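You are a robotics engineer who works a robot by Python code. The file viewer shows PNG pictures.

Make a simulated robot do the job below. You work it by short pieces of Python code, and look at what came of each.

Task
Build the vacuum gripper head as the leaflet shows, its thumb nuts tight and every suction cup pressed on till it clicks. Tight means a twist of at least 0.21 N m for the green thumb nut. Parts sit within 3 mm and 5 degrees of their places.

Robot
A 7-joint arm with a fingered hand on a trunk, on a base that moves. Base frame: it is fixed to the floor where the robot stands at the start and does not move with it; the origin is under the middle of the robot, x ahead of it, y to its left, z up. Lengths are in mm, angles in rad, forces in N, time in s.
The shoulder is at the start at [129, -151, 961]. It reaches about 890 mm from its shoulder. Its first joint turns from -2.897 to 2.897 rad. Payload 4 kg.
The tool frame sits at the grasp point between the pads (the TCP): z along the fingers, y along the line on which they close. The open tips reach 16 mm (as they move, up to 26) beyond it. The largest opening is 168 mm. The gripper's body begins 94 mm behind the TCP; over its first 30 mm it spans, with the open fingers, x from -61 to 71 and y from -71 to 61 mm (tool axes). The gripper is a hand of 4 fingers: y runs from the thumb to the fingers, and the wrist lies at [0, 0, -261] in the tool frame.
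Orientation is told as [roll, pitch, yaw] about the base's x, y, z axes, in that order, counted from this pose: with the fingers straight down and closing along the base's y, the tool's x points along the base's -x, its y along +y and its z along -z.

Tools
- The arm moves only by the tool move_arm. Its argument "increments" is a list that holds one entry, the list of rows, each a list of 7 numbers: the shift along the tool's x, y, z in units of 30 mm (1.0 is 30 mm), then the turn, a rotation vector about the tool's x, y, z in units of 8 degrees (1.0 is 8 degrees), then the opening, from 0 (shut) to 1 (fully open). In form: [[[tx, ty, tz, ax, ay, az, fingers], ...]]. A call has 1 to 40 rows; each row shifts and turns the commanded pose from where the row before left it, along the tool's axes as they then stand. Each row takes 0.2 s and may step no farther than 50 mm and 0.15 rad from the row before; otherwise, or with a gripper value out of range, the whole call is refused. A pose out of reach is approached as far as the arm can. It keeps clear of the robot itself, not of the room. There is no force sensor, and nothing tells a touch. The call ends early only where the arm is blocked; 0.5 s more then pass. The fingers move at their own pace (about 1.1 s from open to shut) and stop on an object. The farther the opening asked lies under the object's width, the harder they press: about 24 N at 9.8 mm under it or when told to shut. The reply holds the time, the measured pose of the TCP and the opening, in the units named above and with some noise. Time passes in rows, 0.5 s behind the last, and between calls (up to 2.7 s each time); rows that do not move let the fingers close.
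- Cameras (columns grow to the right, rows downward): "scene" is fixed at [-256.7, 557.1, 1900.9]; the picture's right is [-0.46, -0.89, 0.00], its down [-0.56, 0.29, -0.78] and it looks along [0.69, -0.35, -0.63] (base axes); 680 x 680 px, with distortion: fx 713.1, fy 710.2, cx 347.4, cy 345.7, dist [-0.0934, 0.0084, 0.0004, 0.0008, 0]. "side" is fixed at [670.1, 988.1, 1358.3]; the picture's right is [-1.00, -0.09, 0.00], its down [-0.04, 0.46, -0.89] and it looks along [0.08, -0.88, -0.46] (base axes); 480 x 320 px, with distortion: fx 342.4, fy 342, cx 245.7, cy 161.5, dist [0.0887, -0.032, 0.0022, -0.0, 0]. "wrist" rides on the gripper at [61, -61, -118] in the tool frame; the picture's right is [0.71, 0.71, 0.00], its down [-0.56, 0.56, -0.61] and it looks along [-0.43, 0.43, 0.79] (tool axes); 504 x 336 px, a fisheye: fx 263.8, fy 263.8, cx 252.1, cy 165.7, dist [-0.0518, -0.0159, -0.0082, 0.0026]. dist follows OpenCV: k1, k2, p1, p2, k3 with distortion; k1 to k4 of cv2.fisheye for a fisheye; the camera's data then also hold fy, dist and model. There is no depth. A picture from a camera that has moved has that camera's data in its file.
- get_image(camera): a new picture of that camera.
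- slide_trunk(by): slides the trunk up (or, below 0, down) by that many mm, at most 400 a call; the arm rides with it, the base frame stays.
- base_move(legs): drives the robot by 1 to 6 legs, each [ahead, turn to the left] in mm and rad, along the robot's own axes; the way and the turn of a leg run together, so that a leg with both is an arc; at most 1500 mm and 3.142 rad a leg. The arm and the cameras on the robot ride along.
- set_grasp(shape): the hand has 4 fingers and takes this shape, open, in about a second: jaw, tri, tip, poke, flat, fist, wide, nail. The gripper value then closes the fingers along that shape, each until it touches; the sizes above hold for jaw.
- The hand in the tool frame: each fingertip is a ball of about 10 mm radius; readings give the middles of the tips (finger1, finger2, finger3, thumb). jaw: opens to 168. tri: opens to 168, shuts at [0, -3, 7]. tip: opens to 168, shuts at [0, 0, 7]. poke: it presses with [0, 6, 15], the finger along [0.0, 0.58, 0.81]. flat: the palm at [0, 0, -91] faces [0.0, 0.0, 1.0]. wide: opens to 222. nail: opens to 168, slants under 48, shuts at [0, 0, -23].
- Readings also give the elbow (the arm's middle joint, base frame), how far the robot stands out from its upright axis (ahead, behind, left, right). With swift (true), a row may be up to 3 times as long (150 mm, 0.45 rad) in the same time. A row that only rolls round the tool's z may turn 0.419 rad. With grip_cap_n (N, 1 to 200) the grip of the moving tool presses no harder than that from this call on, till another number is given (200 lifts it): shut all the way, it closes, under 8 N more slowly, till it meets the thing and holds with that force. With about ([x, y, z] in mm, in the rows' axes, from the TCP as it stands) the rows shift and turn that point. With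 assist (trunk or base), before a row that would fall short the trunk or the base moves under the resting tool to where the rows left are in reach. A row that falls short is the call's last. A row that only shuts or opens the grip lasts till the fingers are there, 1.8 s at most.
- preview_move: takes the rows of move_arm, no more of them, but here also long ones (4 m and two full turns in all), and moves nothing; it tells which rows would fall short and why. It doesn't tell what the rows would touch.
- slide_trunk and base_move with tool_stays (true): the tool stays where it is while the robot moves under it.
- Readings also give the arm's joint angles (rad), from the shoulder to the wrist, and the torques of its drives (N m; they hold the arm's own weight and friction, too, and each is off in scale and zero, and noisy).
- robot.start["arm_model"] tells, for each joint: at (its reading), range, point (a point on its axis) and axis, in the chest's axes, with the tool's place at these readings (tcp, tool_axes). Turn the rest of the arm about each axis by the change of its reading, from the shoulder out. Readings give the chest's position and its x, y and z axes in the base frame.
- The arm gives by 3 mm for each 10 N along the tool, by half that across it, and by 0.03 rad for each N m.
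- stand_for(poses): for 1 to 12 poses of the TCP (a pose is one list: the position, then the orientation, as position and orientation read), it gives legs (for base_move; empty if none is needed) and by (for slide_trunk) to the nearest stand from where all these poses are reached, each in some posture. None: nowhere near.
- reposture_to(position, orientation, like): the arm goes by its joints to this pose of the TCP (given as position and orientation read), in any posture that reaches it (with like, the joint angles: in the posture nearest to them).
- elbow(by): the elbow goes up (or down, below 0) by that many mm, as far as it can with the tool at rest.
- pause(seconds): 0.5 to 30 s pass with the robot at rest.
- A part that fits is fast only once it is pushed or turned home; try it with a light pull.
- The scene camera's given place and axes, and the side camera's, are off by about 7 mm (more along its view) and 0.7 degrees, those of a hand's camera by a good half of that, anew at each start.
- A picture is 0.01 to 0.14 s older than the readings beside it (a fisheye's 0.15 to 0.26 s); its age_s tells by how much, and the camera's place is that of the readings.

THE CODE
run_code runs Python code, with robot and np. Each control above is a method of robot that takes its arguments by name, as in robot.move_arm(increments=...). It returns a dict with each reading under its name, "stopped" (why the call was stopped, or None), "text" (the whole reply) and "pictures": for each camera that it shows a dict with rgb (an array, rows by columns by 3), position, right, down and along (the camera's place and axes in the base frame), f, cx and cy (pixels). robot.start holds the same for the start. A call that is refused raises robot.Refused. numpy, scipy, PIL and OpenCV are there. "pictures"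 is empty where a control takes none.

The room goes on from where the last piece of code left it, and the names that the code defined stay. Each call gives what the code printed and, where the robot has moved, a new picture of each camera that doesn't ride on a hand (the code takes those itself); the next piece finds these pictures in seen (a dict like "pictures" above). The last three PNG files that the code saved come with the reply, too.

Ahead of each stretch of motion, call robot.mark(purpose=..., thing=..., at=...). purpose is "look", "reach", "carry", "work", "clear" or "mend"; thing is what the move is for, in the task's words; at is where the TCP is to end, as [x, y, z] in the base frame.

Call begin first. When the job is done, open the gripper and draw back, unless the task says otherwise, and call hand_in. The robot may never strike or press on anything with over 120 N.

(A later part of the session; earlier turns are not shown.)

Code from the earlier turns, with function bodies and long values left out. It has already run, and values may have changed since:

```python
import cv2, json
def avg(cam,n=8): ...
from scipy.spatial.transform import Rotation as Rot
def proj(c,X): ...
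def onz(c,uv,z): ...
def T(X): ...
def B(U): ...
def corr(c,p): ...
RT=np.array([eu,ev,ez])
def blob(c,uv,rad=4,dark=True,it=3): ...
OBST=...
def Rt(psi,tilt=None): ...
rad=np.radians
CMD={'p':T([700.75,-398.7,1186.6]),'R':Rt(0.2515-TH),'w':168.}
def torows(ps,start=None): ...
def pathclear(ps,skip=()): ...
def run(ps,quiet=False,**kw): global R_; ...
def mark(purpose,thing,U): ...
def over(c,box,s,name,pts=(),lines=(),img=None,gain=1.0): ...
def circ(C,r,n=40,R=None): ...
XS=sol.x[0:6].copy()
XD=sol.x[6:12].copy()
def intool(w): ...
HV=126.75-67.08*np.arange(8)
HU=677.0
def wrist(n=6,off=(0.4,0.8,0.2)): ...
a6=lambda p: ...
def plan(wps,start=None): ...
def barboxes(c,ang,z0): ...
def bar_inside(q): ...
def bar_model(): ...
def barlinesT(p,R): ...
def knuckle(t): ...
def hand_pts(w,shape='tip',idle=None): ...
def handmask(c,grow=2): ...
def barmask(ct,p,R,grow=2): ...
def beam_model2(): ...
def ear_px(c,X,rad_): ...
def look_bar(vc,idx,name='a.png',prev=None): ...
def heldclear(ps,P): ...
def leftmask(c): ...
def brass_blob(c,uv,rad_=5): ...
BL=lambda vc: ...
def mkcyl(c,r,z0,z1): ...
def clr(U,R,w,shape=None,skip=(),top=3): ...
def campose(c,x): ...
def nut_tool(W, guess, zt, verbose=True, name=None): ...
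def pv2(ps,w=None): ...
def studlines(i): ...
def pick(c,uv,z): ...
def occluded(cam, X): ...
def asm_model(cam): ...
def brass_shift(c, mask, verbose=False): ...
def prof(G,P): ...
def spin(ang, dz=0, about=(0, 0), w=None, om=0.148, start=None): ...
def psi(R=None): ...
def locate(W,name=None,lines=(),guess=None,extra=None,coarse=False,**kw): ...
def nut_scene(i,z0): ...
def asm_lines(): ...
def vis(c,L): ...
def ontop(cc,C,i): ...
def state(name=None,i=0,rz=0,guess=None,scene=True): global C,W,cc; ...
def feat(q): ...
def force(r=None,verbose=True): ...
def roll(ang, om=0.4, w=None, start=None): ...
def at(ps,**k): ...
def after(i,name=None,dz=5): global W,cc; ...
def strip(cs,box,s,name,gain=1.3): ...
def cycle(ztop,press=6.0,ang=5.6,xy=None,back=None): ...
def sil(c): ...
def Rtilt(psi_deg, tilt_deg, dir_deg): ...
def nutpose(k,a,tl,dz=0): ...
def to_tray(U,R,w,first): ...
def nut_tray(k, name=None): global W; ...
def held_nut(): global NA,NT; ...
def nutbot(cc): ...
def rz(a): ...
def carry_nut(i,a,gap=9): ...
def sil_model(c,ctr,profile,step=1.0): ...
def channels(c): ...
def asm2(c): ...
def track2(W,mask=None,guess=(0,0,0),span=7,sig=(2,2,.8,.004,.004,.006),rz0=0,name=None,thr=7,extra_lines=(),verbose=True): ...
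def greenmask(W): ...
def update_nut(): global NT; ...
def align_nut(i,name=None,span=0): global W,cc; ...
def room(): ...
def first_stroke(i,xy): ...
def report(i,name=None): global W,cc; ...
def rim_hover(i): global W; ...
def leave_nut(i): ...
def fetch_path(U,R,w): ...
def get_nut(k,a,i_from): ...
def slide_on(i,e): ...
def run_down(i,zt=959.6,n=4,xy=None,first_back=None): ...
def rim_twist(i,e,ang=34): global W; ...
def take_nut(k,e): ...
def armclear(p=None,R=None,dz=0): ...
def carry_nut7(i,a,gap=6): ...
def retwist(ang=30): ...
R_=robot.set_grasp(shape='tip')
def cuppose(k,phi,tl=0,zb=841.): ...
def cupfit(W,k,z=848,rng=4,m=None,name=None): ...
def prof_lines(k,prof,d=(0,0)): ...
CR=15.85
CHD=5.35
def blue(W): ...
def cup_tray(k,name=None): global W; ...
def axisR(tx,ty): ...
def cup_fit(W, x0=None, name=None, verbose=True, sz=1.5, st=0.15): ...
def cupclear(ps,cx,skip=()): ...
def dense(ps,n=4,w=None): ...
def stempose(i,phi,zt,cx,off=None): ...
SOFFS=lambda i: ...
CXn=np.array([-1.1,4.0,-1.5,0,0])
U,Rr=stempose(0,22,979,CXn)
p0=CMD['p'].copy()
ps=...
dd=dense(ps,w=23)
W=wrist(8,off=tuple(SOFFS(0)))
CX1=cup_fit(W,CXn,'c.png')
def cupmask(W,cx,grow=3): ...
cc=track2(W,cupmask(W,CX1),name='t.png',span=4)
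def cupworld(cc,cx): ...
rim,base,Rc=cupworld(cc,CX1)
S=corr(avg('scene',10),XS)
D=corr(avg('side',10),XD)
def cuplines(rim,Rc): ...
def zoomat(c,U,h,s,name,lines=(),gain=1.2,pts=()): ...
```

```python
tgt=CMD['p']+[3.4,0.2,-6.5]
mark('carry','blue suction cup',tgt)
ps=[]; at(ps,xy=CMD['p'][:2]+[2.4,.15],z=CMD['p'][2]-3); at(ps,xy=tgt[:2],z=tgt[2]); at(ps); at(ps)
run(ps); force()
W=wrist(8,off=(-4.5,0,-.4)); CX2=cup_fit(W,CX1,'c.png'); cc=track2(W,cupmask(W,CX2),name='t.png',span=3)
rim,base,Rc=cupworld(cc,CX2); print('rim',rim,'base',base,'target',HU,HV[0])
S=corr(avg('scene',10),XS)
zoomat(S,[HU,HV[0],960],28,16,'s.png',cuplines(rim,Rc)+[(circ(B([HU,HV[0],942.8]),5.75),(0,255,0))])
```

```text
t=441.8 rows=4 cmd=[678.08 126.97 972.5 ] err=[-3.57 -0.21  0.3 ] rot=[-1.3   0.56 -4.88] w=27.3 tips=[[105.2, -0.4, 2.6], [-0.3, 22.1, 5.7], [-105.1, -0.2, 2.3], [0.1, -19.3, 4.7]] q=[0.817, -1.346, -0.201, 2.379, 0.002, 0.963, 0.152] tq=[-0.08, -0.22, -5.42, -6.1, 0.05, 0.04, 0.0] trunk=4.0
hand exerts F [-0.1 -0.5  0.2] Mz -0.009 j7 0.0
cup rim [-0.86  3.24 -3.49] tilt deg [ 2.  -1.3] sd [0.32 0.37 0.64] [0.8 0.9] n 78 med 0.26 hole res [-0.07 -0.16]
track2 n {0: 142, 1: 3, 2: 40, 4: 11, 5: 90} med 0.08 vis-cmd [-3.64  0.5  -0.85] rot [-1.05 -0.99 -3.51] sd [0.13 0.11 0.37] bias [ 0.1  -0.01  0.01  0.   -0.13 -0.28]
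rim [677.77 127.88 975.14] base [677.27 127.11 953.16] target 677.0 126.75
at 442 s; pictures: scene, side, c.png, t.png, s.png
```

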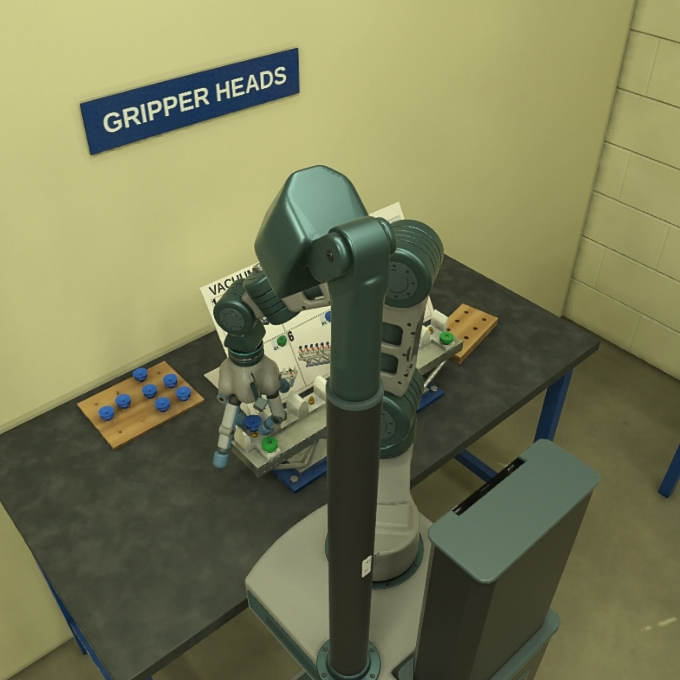

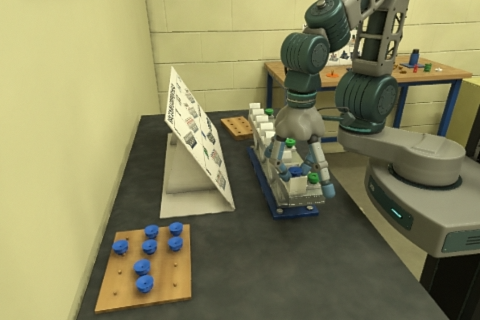

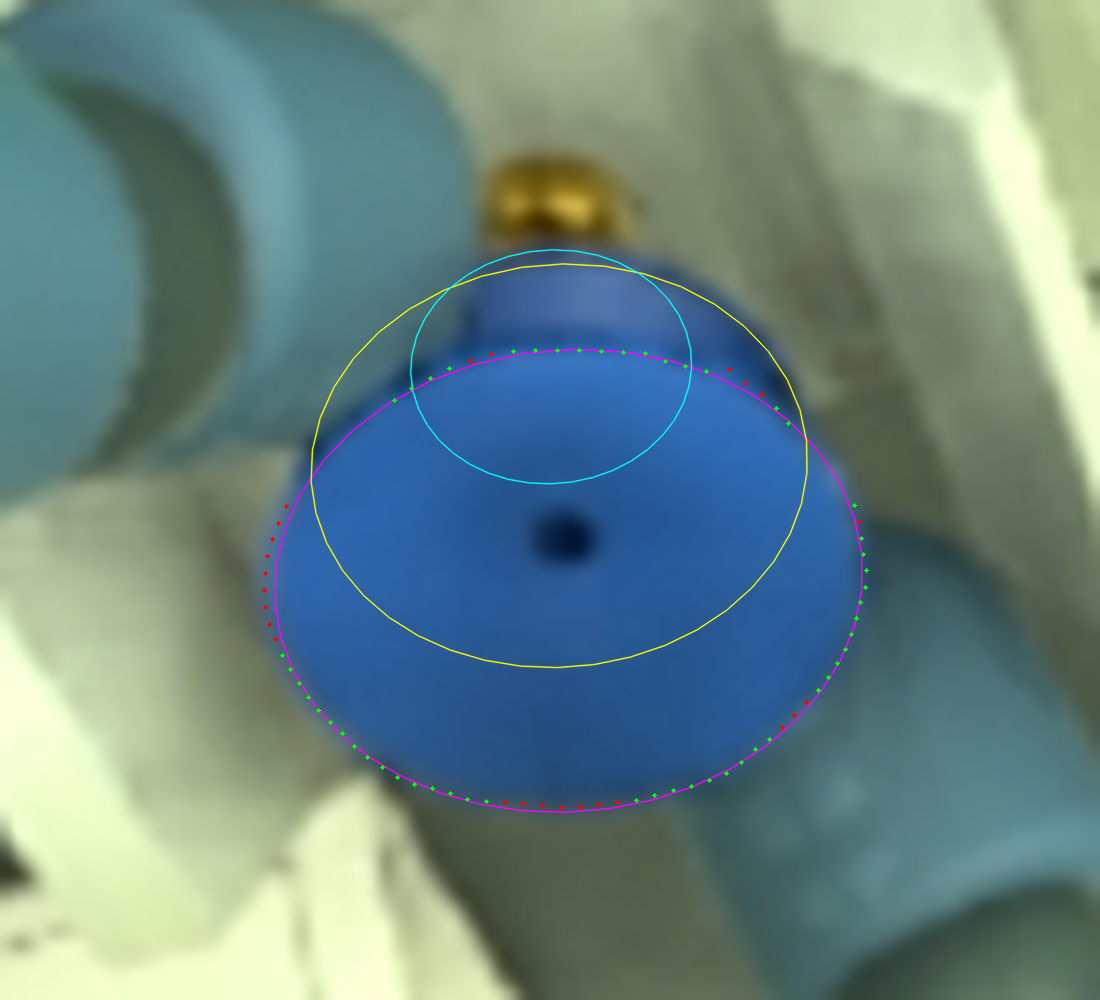

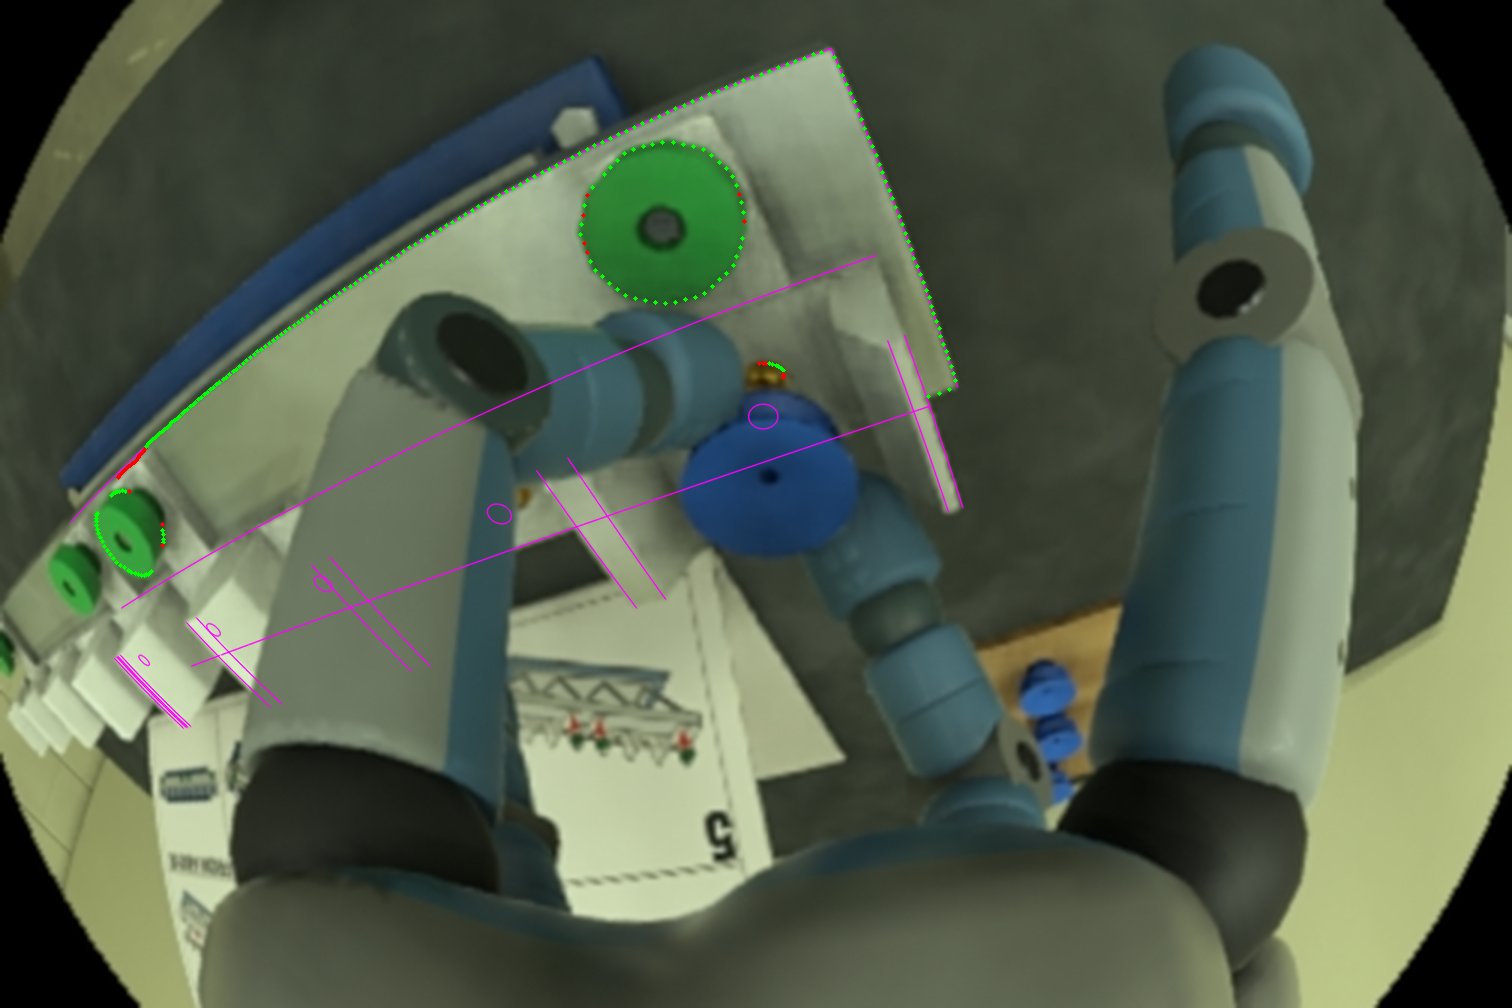

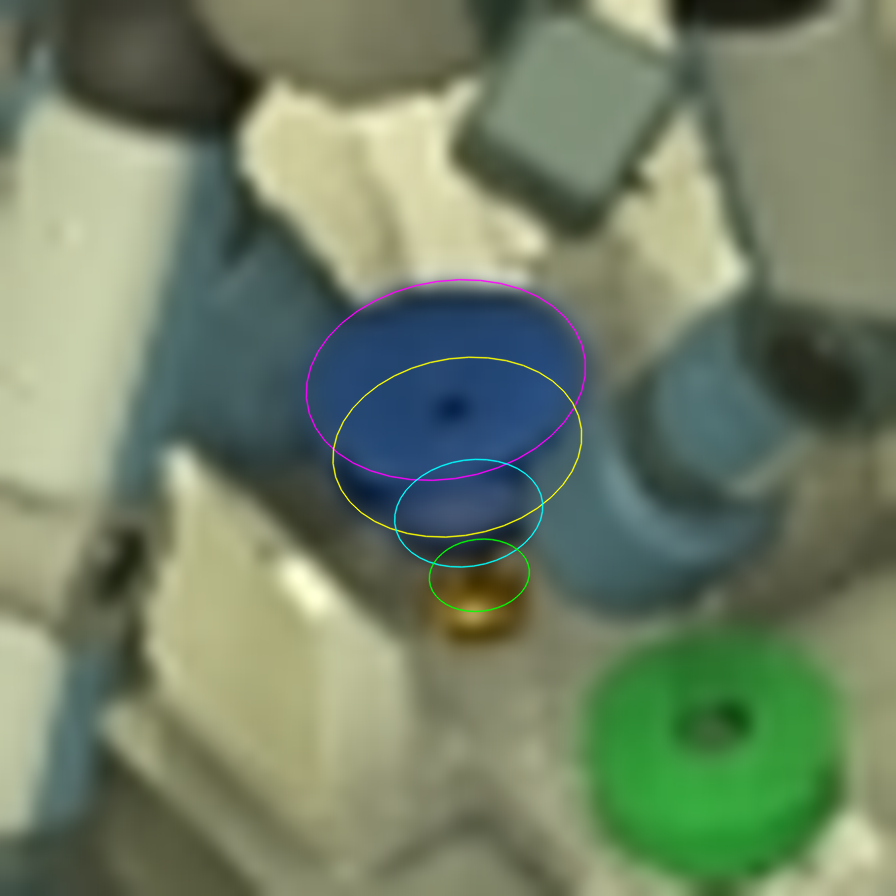

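```python
def look(cx,off=None,name=None,nm2=None,span=2):
    global W,cc,LOFF
    W=wrist(6,off=tuple(LOFF if off is None else off)); x0=np.array(cx,float).copy()
    cx=cup_fit(W,x0,name,sz=1.0); cc=track2(W,cupmask(W,cx),name=nm2,span=span); LOFF=cc['U']-CMD['p']
    rim,base,Rc=cupworld(cc,cx); print('  rim',rim.round(2),'base',base.round(2)); return cx,rim,base
LOFF=cc['U']-CMD['p']
mark('work','blue suction cup',[677.6,126.4,962])
ps=[]; at(ps,xy=CMD['p'][:2]+[-.5,-.6],z=970); at(ps,z=967.5); at(ps,z=965.5); at(ps); at(ps)
run(ps); force()
CX3,rim,base=look(CX2,name='c.png')
```

```text
t=442.9 rows=5 cmd=[677.58 126.37 965.5 ] err=[-3.38 -1.18  0.8 ] rot=[-0.56 -1.3  -4.88] w=27.4 tips=[[105.2, -0.4, 2.6], [-0.3, 22.1, 5.7], [-105.1, -0.2, 2.3], [0.1, -19.3, 4.7]] q=[0.817, -1.344, -0.19, 2.393, 0.002, 0.937, 0.15] tq=[-0.44, 0.04, -4.67, -5.37, -0.06, 0.08, -0.01] trunk=4.0
hand exerts F [-0.4 -0.2 -2.7] Mz 0.0 j7 -0.01
cup rim [-0.59  2.83 -4.29] tilt deg [ 1.7 -1.3] sd [0.31 0.32 0.58] [0.8 0.8] n 78 med 0.25 hole res [-0.02 -0.11]
track2 n {0: 145, 1: 3, 2: 40, 4: 4, 5: 84} med 0.08 vis-cmd [-3.36  0.23 -0.22] rot [-1.04 -0.75 -4.17] sd [0.13 0.11 0.36] bias [ 0.1  -0.08 -0.07 -0.   -0.1  -0.31]
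  rim [677.06 127.1  969.57] base [676.67 126.37 947.58]
at 443 s; pictures: scene, side, c.png
```

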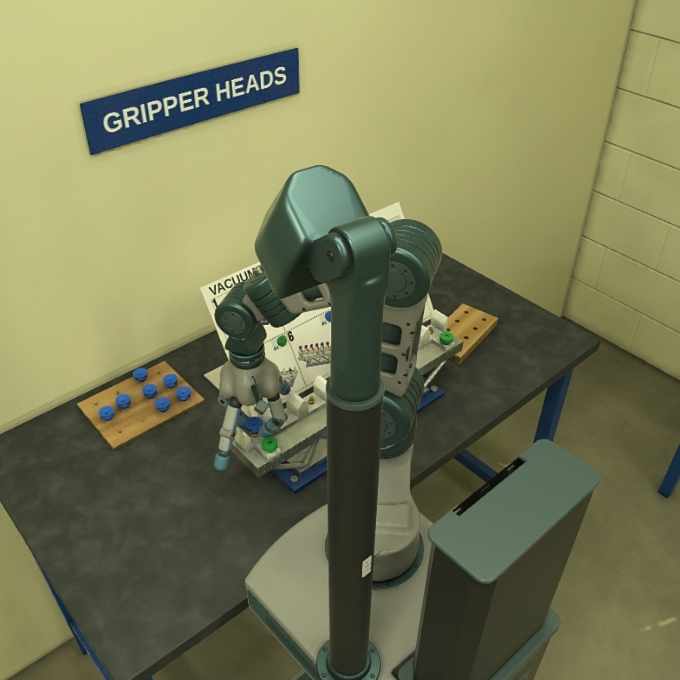

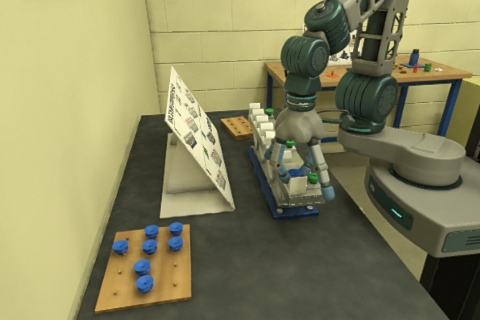

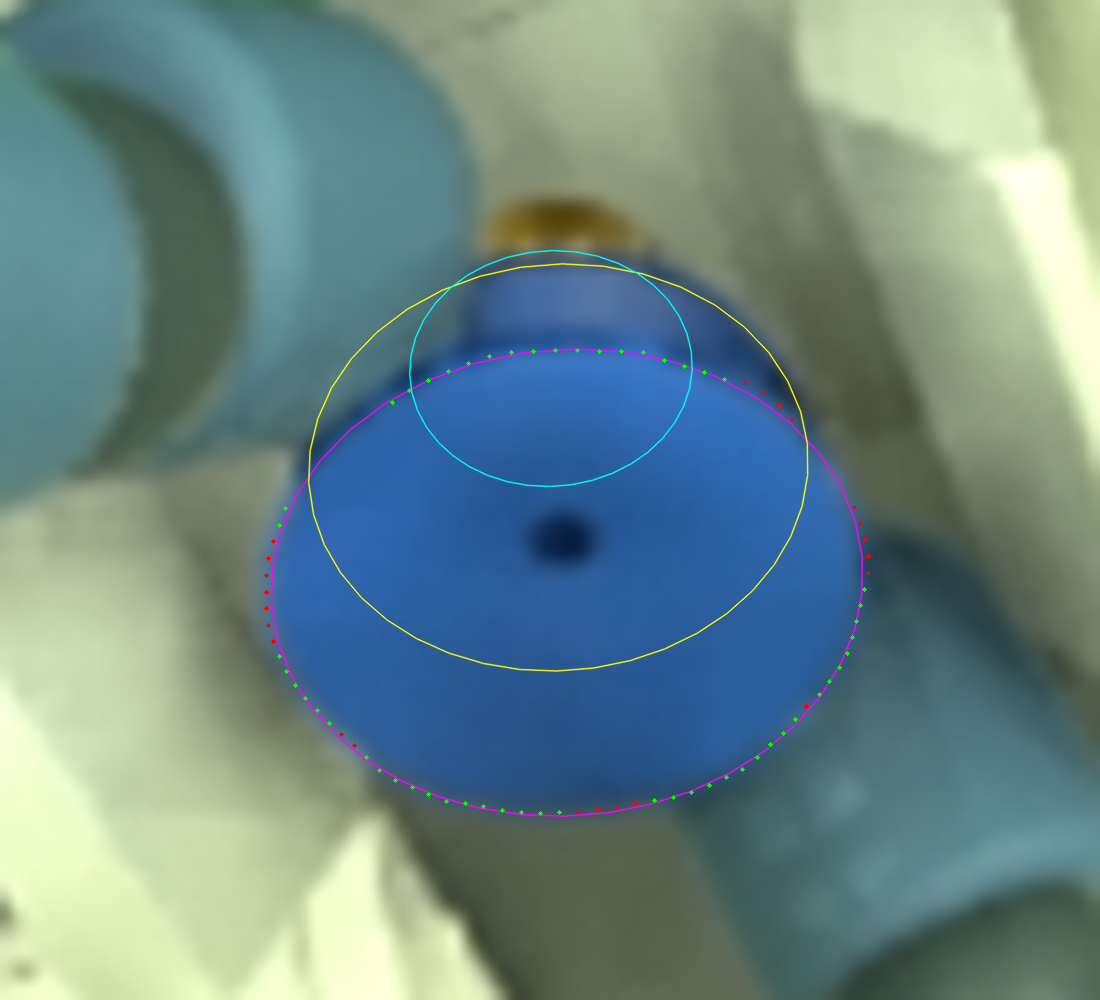

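```python
ps=[]; at(ps,z=963.5); at(ps,z=961.7); at(ps,z=960.5); at(ps); at(ps)
run(ps,grip_cap_n=40); force()
CX4,rim,base=look(CX3,name='c.png')
```

```text
t=444.0 rows=5 cmd=[677.58 126.37 960.5 ] err=[-2.45 -0.8   3.1 ] rot=[-0.56 -1.3  -4.88] w=27.9 tips=[[105.2, -0.4, 2.6], [-0.1, 22.1, 5.0], [-105.1, -0.2, 2.3], [0.1, -19.3, 4.7]] q=[0.815, -1.342, -0.185, 2.4, 0.002, 0.925, 0.15] tq=[-0.48, -0.06, -3.41, -3.98, -0.01, 0.03, 0.0] trunk=4.0
hand exerts F [-0.1 -0.2 -8.3] Mz -0.01 j7 0.0
cup rim [-0.53  2.33 -5.06] tilt deg [ 0.7 -1.6] sd [0.3  0.29 0.55] [0.8 0.7] n 78 med 0.22 hole res [ 0.08 -0.13]
track2 n {0: 146, 1: 3, 2: 40, 5: 81} med 0.09 vis-cmd [-3.2   0.28  1.6 ] rot [-2.08 -0.72 -4.03] sd [0.12 0.12 0.39] bias [ 0.11 -0.1  -0.15  0.    0.   -0.29]
  rim [676.74 127.04 967.16] base [676.72 126.32 945.17]
at 444 s; pictures: scene, side, c.png
```

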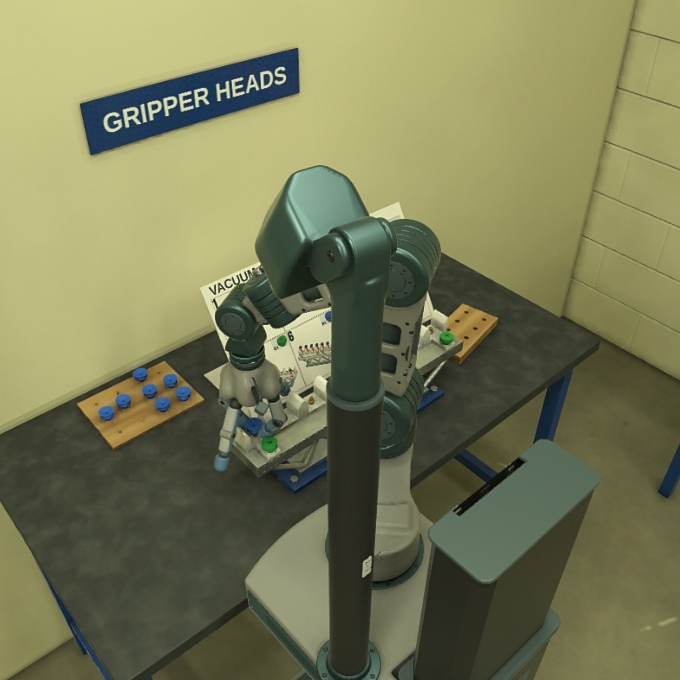

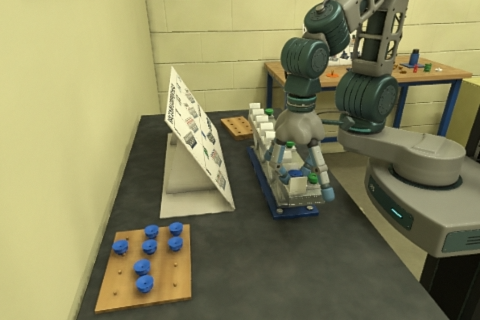

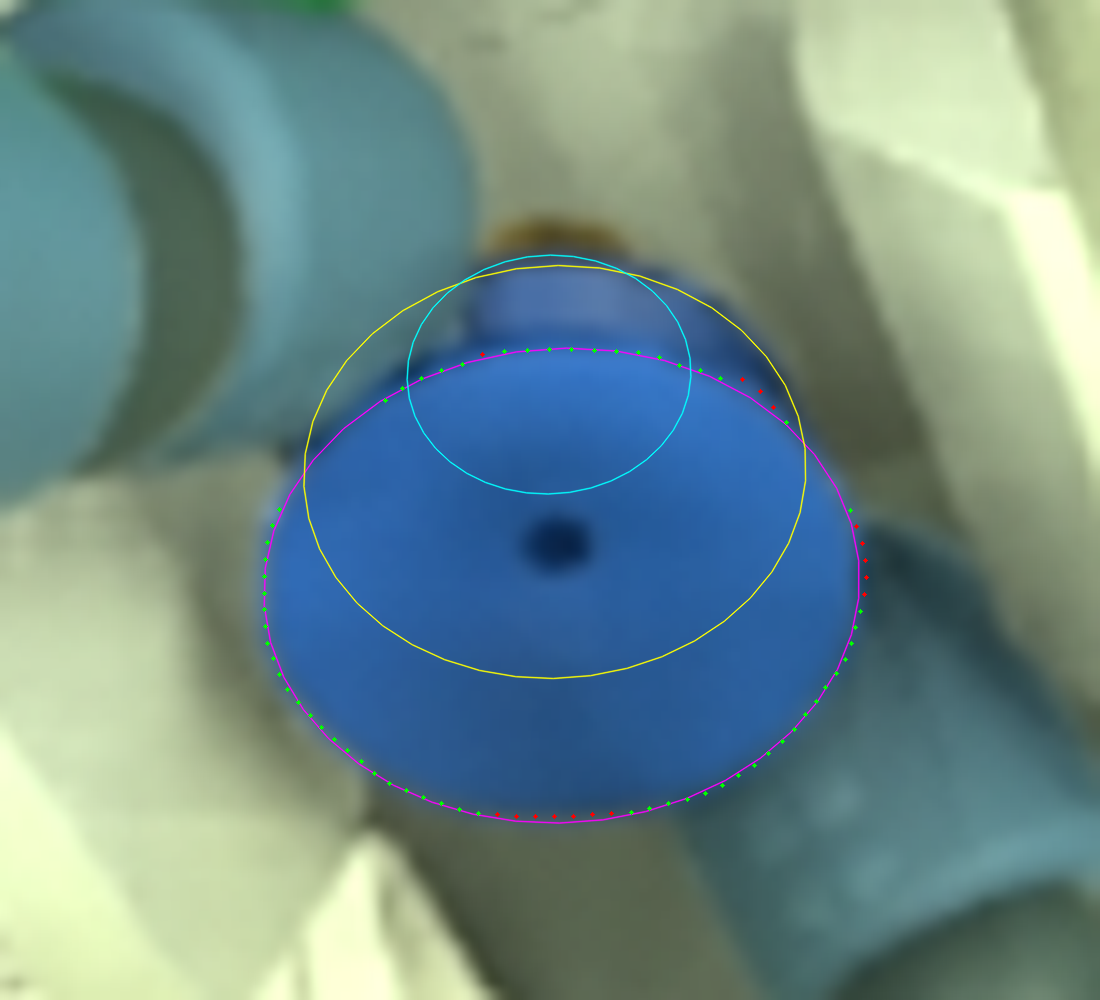

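```python
ps=[]; at(ps,z=958.5); at(ps,z=956.7); at(ps,z=955.5); at(ps); at(ps)
run(ps); force()
CX5,rim,base=look(CX4,name='c.png')
```

```text
t=445.1 rows=5 cmd=[677.58 126.37 955.5 ] err=[-3.13 -0.62  2.9 ] rot=[ 0.75 -1.86 -3.88] w=28.2 tips=[[105.2, -0.4, 2.6], [-0.5, 20.7, 4.6], [-105.1, -0.2, 2.3], [0.1, -19.3, 4.7]] q=[0.817, -1.342, -0.18, 2.409, 0.002, 0.908, 0.148] tq=[-0.21, 0.04, -2.57, -2.86, -0.07, 0.28, -0.02] trunk=4.0
hand exerts F [ -1.   -0.6 -11.2] Mz 0.01 j7 -0.02
cup rim [-0.65  2.32 -5.21] tilt deg [ 0.6 -1. ] sd [0.29 0.27 0.52] [0.8 0.7] n 78 med 0.24 hole res [ 0.11 -0.14]
track2 n {0: 147, 1: 2, 2: 40, 5: 81} med 0.09 vis-cmd [-3.19  0.06  2.89] rot [-1.08 -0.55 -3.74] sd [0.12 0.12 0.41] bias [ 0.11 -0.05 -0.16  0.    0.   -0.3 ]
  rim [676.78 126.7  963.6 ] base [676.71 126.24 941.61]
at 445 s; pictures: scene, side, c.png
```

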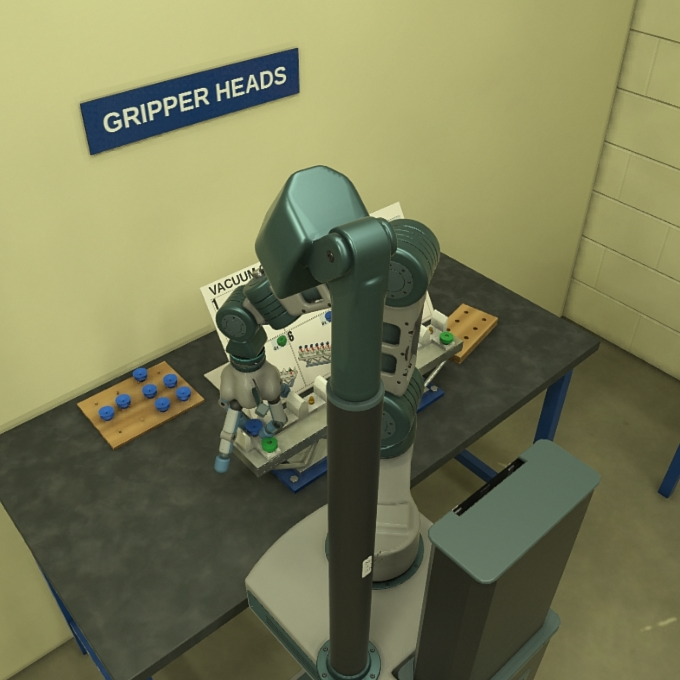

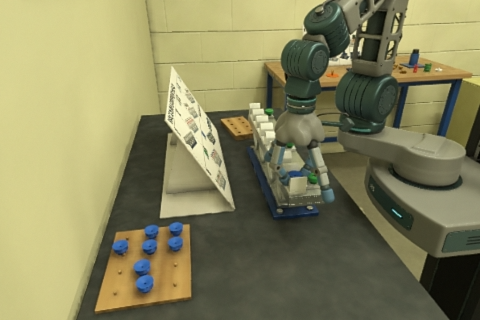

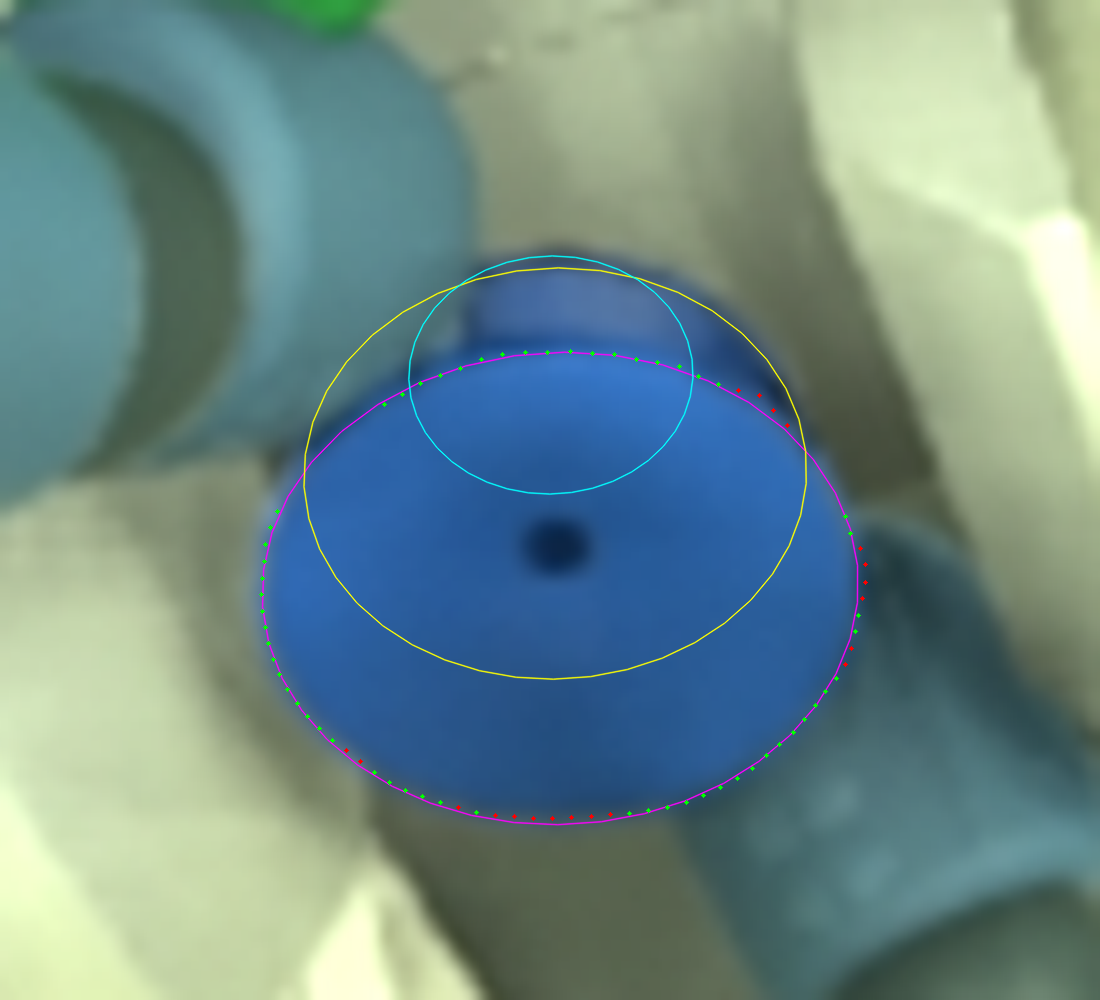

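```python
print(clr(cc['U'],cc['RT'],23,top=4,skip=('p0',)), clr(cc['U']-[0,0,3],cc['RT'],23,top=4,skip=('p0',)))
ps=[]; at(ps,z=953.5); at(ps,z=951.5); at(ps); at(ps)
run(ps); force()
CX6,rim,base=look(CX5,name='c.png')
```

```text
[('nut0', -3.4), ('barL', 0.3), ('stud0', 7.6), ('beam', 12.3)] [('nut0', -4.8), ('barL', -0.3), ('stud0', 6.4), ('beam', 9.3)]
t=446.0 rows=4 cmd=[677.58 126.37 951.5 ] err=[-3.25 -1.11  7.2 ] rot=[ 4.28 -7.98 -3.88] w=29.1 tips=[[105.2, -0.4, 2.6], [-0.5, 20.7, 4.6], [-105.1, -0.2, 2.3], [0.1, -19.3, 4.7]] q=[0.815, -1.342, -0.176, 2.412, 0.002, 0.899, 0.148] tq=[-0.11, -0.31, -0.64, -0.54, -0.06, 0.0, -0.01] trunk=4.0
hand exerts F [ -0.1  -0.1 -21.1] Mz 0.001 j7 -0.01
cup rim [-1.04  2.44 -5.79] tilt deg [ 0.1 -1. ] sd [0.31 0.29 0.55] [0.8 1. ] n 74 med 0.3 hole res [ 0.13 -0.13]
track2 n {0: 147, 1: 3, 2: 40, 5: 80} med 0.09 vis-cmd [-2.86  0.15  5.12] rot [-2.12  0.31 -4.22] sd [0.13 0.12 0.43] bias [ 0.1  -0.05 -0.26  0.    0.   -0.3 ]
  rim [677.38 126.47 962.4 ] base [677.48 126.06 940.41]
at 446 s; pictures: scene, side, c.png
```

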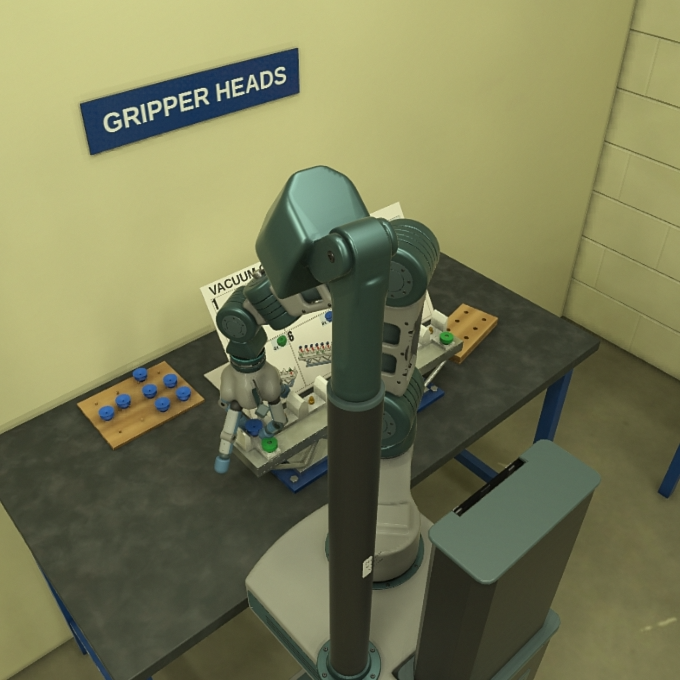

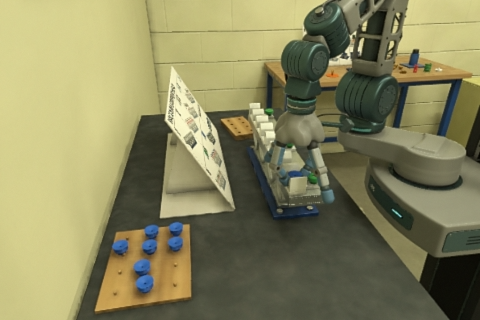

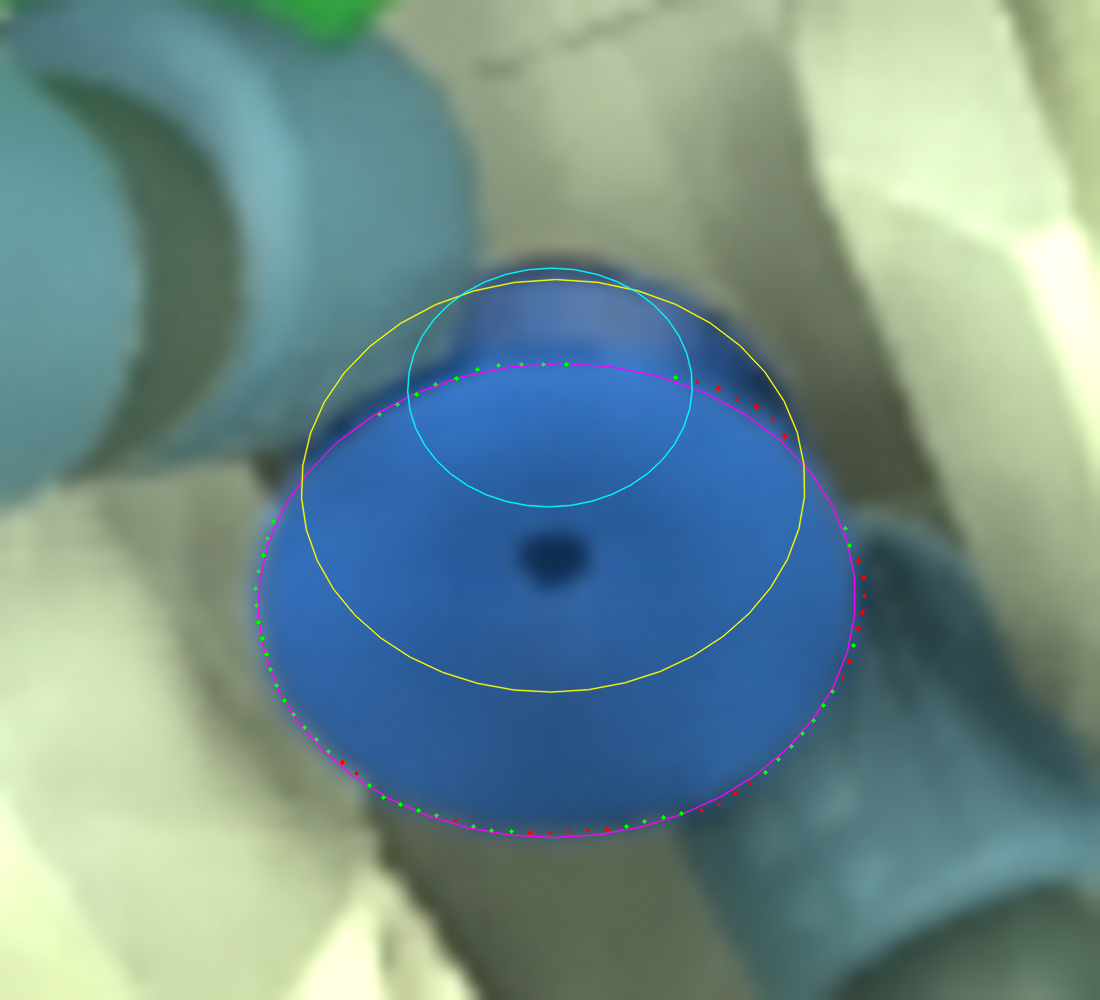

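```python
def rimz(W,cc,cx,i):
    # height of the rim, from where the ray to the cup's hole meets the stem's axis
    ct=intool(W['raw']); h=np.array(blob(W,proj(ct,cx[:3]+axisR(*cx[3:])@[0,0,CHD])[0],rad=4))
    a=T(np.ravel(onz(cc,h,950.))); b=T(np.ravel(onz(cc,h,970.))); d=(b-a)/20; s=((np.array([HU,HV[i]])-a[:2])@d[:2])/(d[:2]@d[:2]); P=a+d*s
    print('  rim z by axis',round(P[2]+CHD,2),'miss',(P[:2]-[HU,HV[i]]).round(2),'hole px',h.round(2)); return P[2]+CHD
rimz(W,cc,CX6,0)
ps=[]; at(ps,z=949.8); at(ps,z=948.3); at(ps); at(ps)
run(ps); force()
CX7,rim,base=look(CX6,name='c.png'); rimz(W,cc,CX7,0)
```

```text
rim z by axis 963.21 miss [-0.1  -0.25] hole px [254.91 160.31]
t=446.9 rows=4 cmd=[677.58 126.37 948.3 ] err=[-4.97 -0.15  2.8 ] rot=[-0.55 -1.3  -1.88] w=29.3 tips=[[105.2, -0.4, 2.6], [-0.2, 16.8, 3.2], [-105.1, -0.2, 2.3], [0.2, -14.7, 2.6]] q=[0.813, -1.339, -0.161, 2.423, 0.002, 0.88, 0.147] tq=[-1.06, 0.3, -2.89, -3.61, -0.17, -0.33, 0.03] trunk=4.0
hand exerts F [  0.7   1.1 -11.9] Mz -0.04 j7 0.03
cup rim [-3.8   6.75 -7.33] tilt deg [-5.5 -6.1] sd [0.44 0.53 0.85] [1.6 1.4] n 49 med 0.46 hole res [-0.02  0.13]
track2 n {0: 147, 1: 2, 2: 40, 4: 1, 5: 78} med 0.09 vis-cmd [-4.16 -0.36  3.78] rot [ 1.2  -1.89 -3.53] sd [0.12 0.11 0.36] bias [ 0.16  0.07  0.08 -0.    0.02 -0.23]
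  rim [681.09 124.99 959.43] base [683.96 123.65 937.66]
  rim z by axis 965.73 miss [-0.07 -0.17] hole px [257.03 170.  ]
at 447 s; pictures: scene, side, c.png
```

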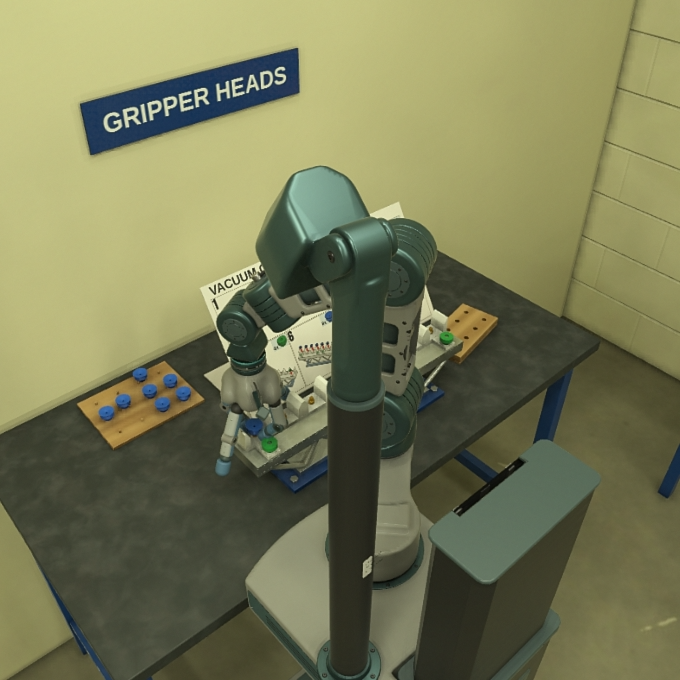

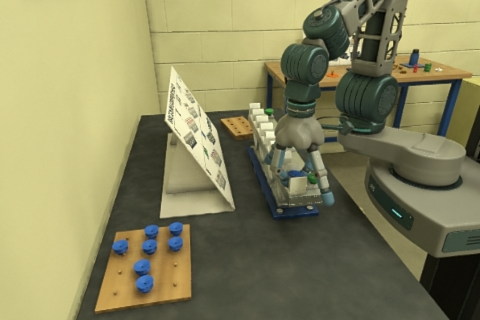

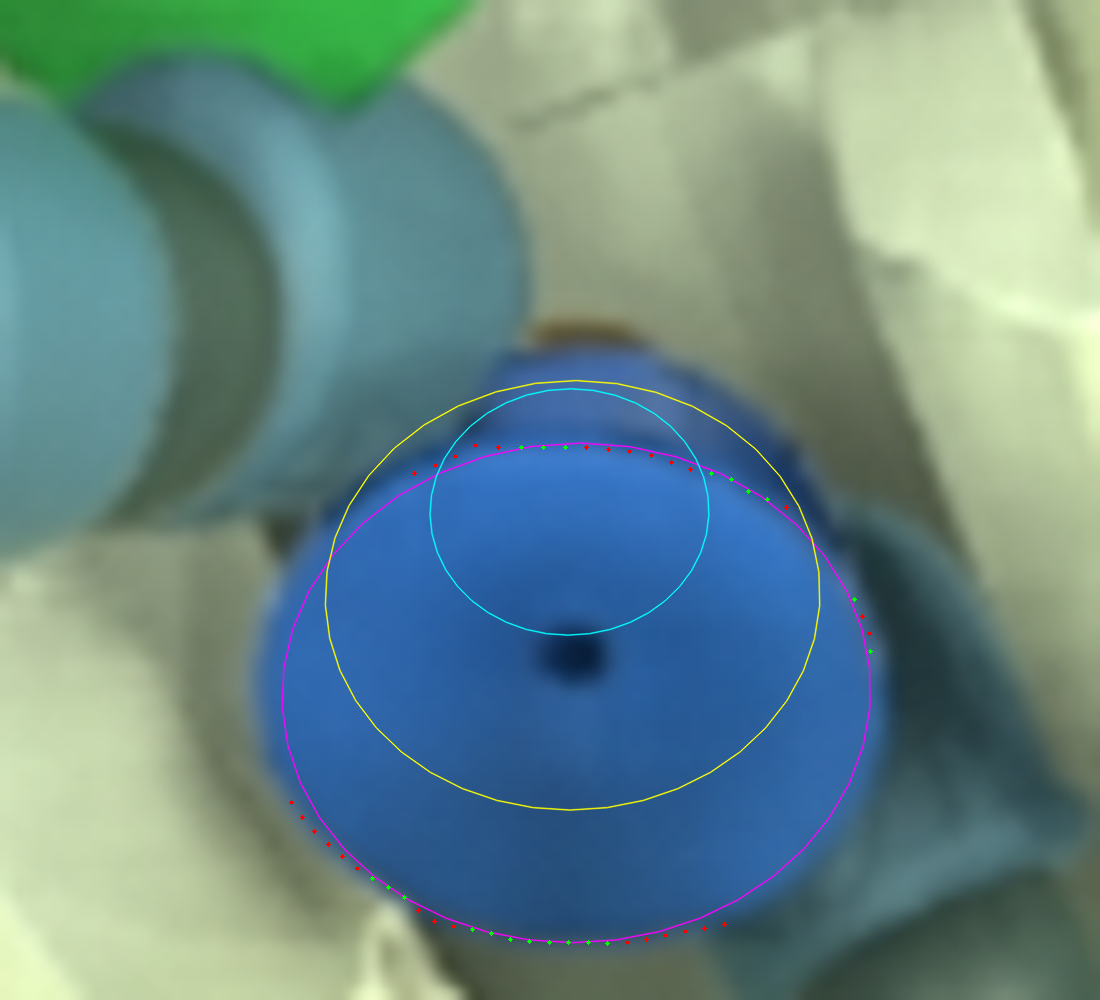

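```python
over(W,(110,40,400,280),4.5,'w.png',gain=1.2)
S=corr(avg('scene',10),XS); D=corr(avg('side',10),XD)
ln=lambda z:[circ(B([HU,HV[0],z]),CR)]
zoomat(S,[HU,HV[0],955],34,14,'s.png',ln(965.7),pts=[B([HU,HV[0],965.7-CHD])])
zoomat(D,[HU,HV[0],955],26,18,'d.png',ln(965.7))
print(R_['text'])
for k in range(3):
    r=robot.get_image(camera='side'); print(r.get('joint torques'),r.get('fingertips'))
```

```text
clock: 446.9
position: [619.4, 291.0, 951.1]
orientation: [0.001, -0.001, -0.935]
width: 29.3
shape: tip
fingertips: [[105.2, -0.4, 2.6], [-0.2, 16.8, 3.2], [-105.1, -0.2, 2.3], [0.2, -14.7, 2.6]]
joint angles: [0.813, -1.339, -0.161, 2.423, 0.002, 0.88, 0.147]
joint torques: [-1.06, 0.3, -2.89, -3.61, -0.17, -0.33, 0.03]
elbow: [448.8, 120.6, 1368.0]
joints allow a turn about the tool's z of: [2.793, -3.142]
trunk travel left (down, up): [-586.0, 4.0]
robot x, y, heading: [255.5, 191.1, 0.26]
stands out: [450.0, 260.0, 267.0, 267.0]
chest position: [252.9, 195.5, 1102.5]
chest axes: [[0.9669, 0.2551, 0.0005], [-0.2551, 0.9669, 0.0001], [-0.0005, -0.0002, 1.0]]
None None
None None
None None
at 447 s; pictures: w.png, s.png, d.png
```

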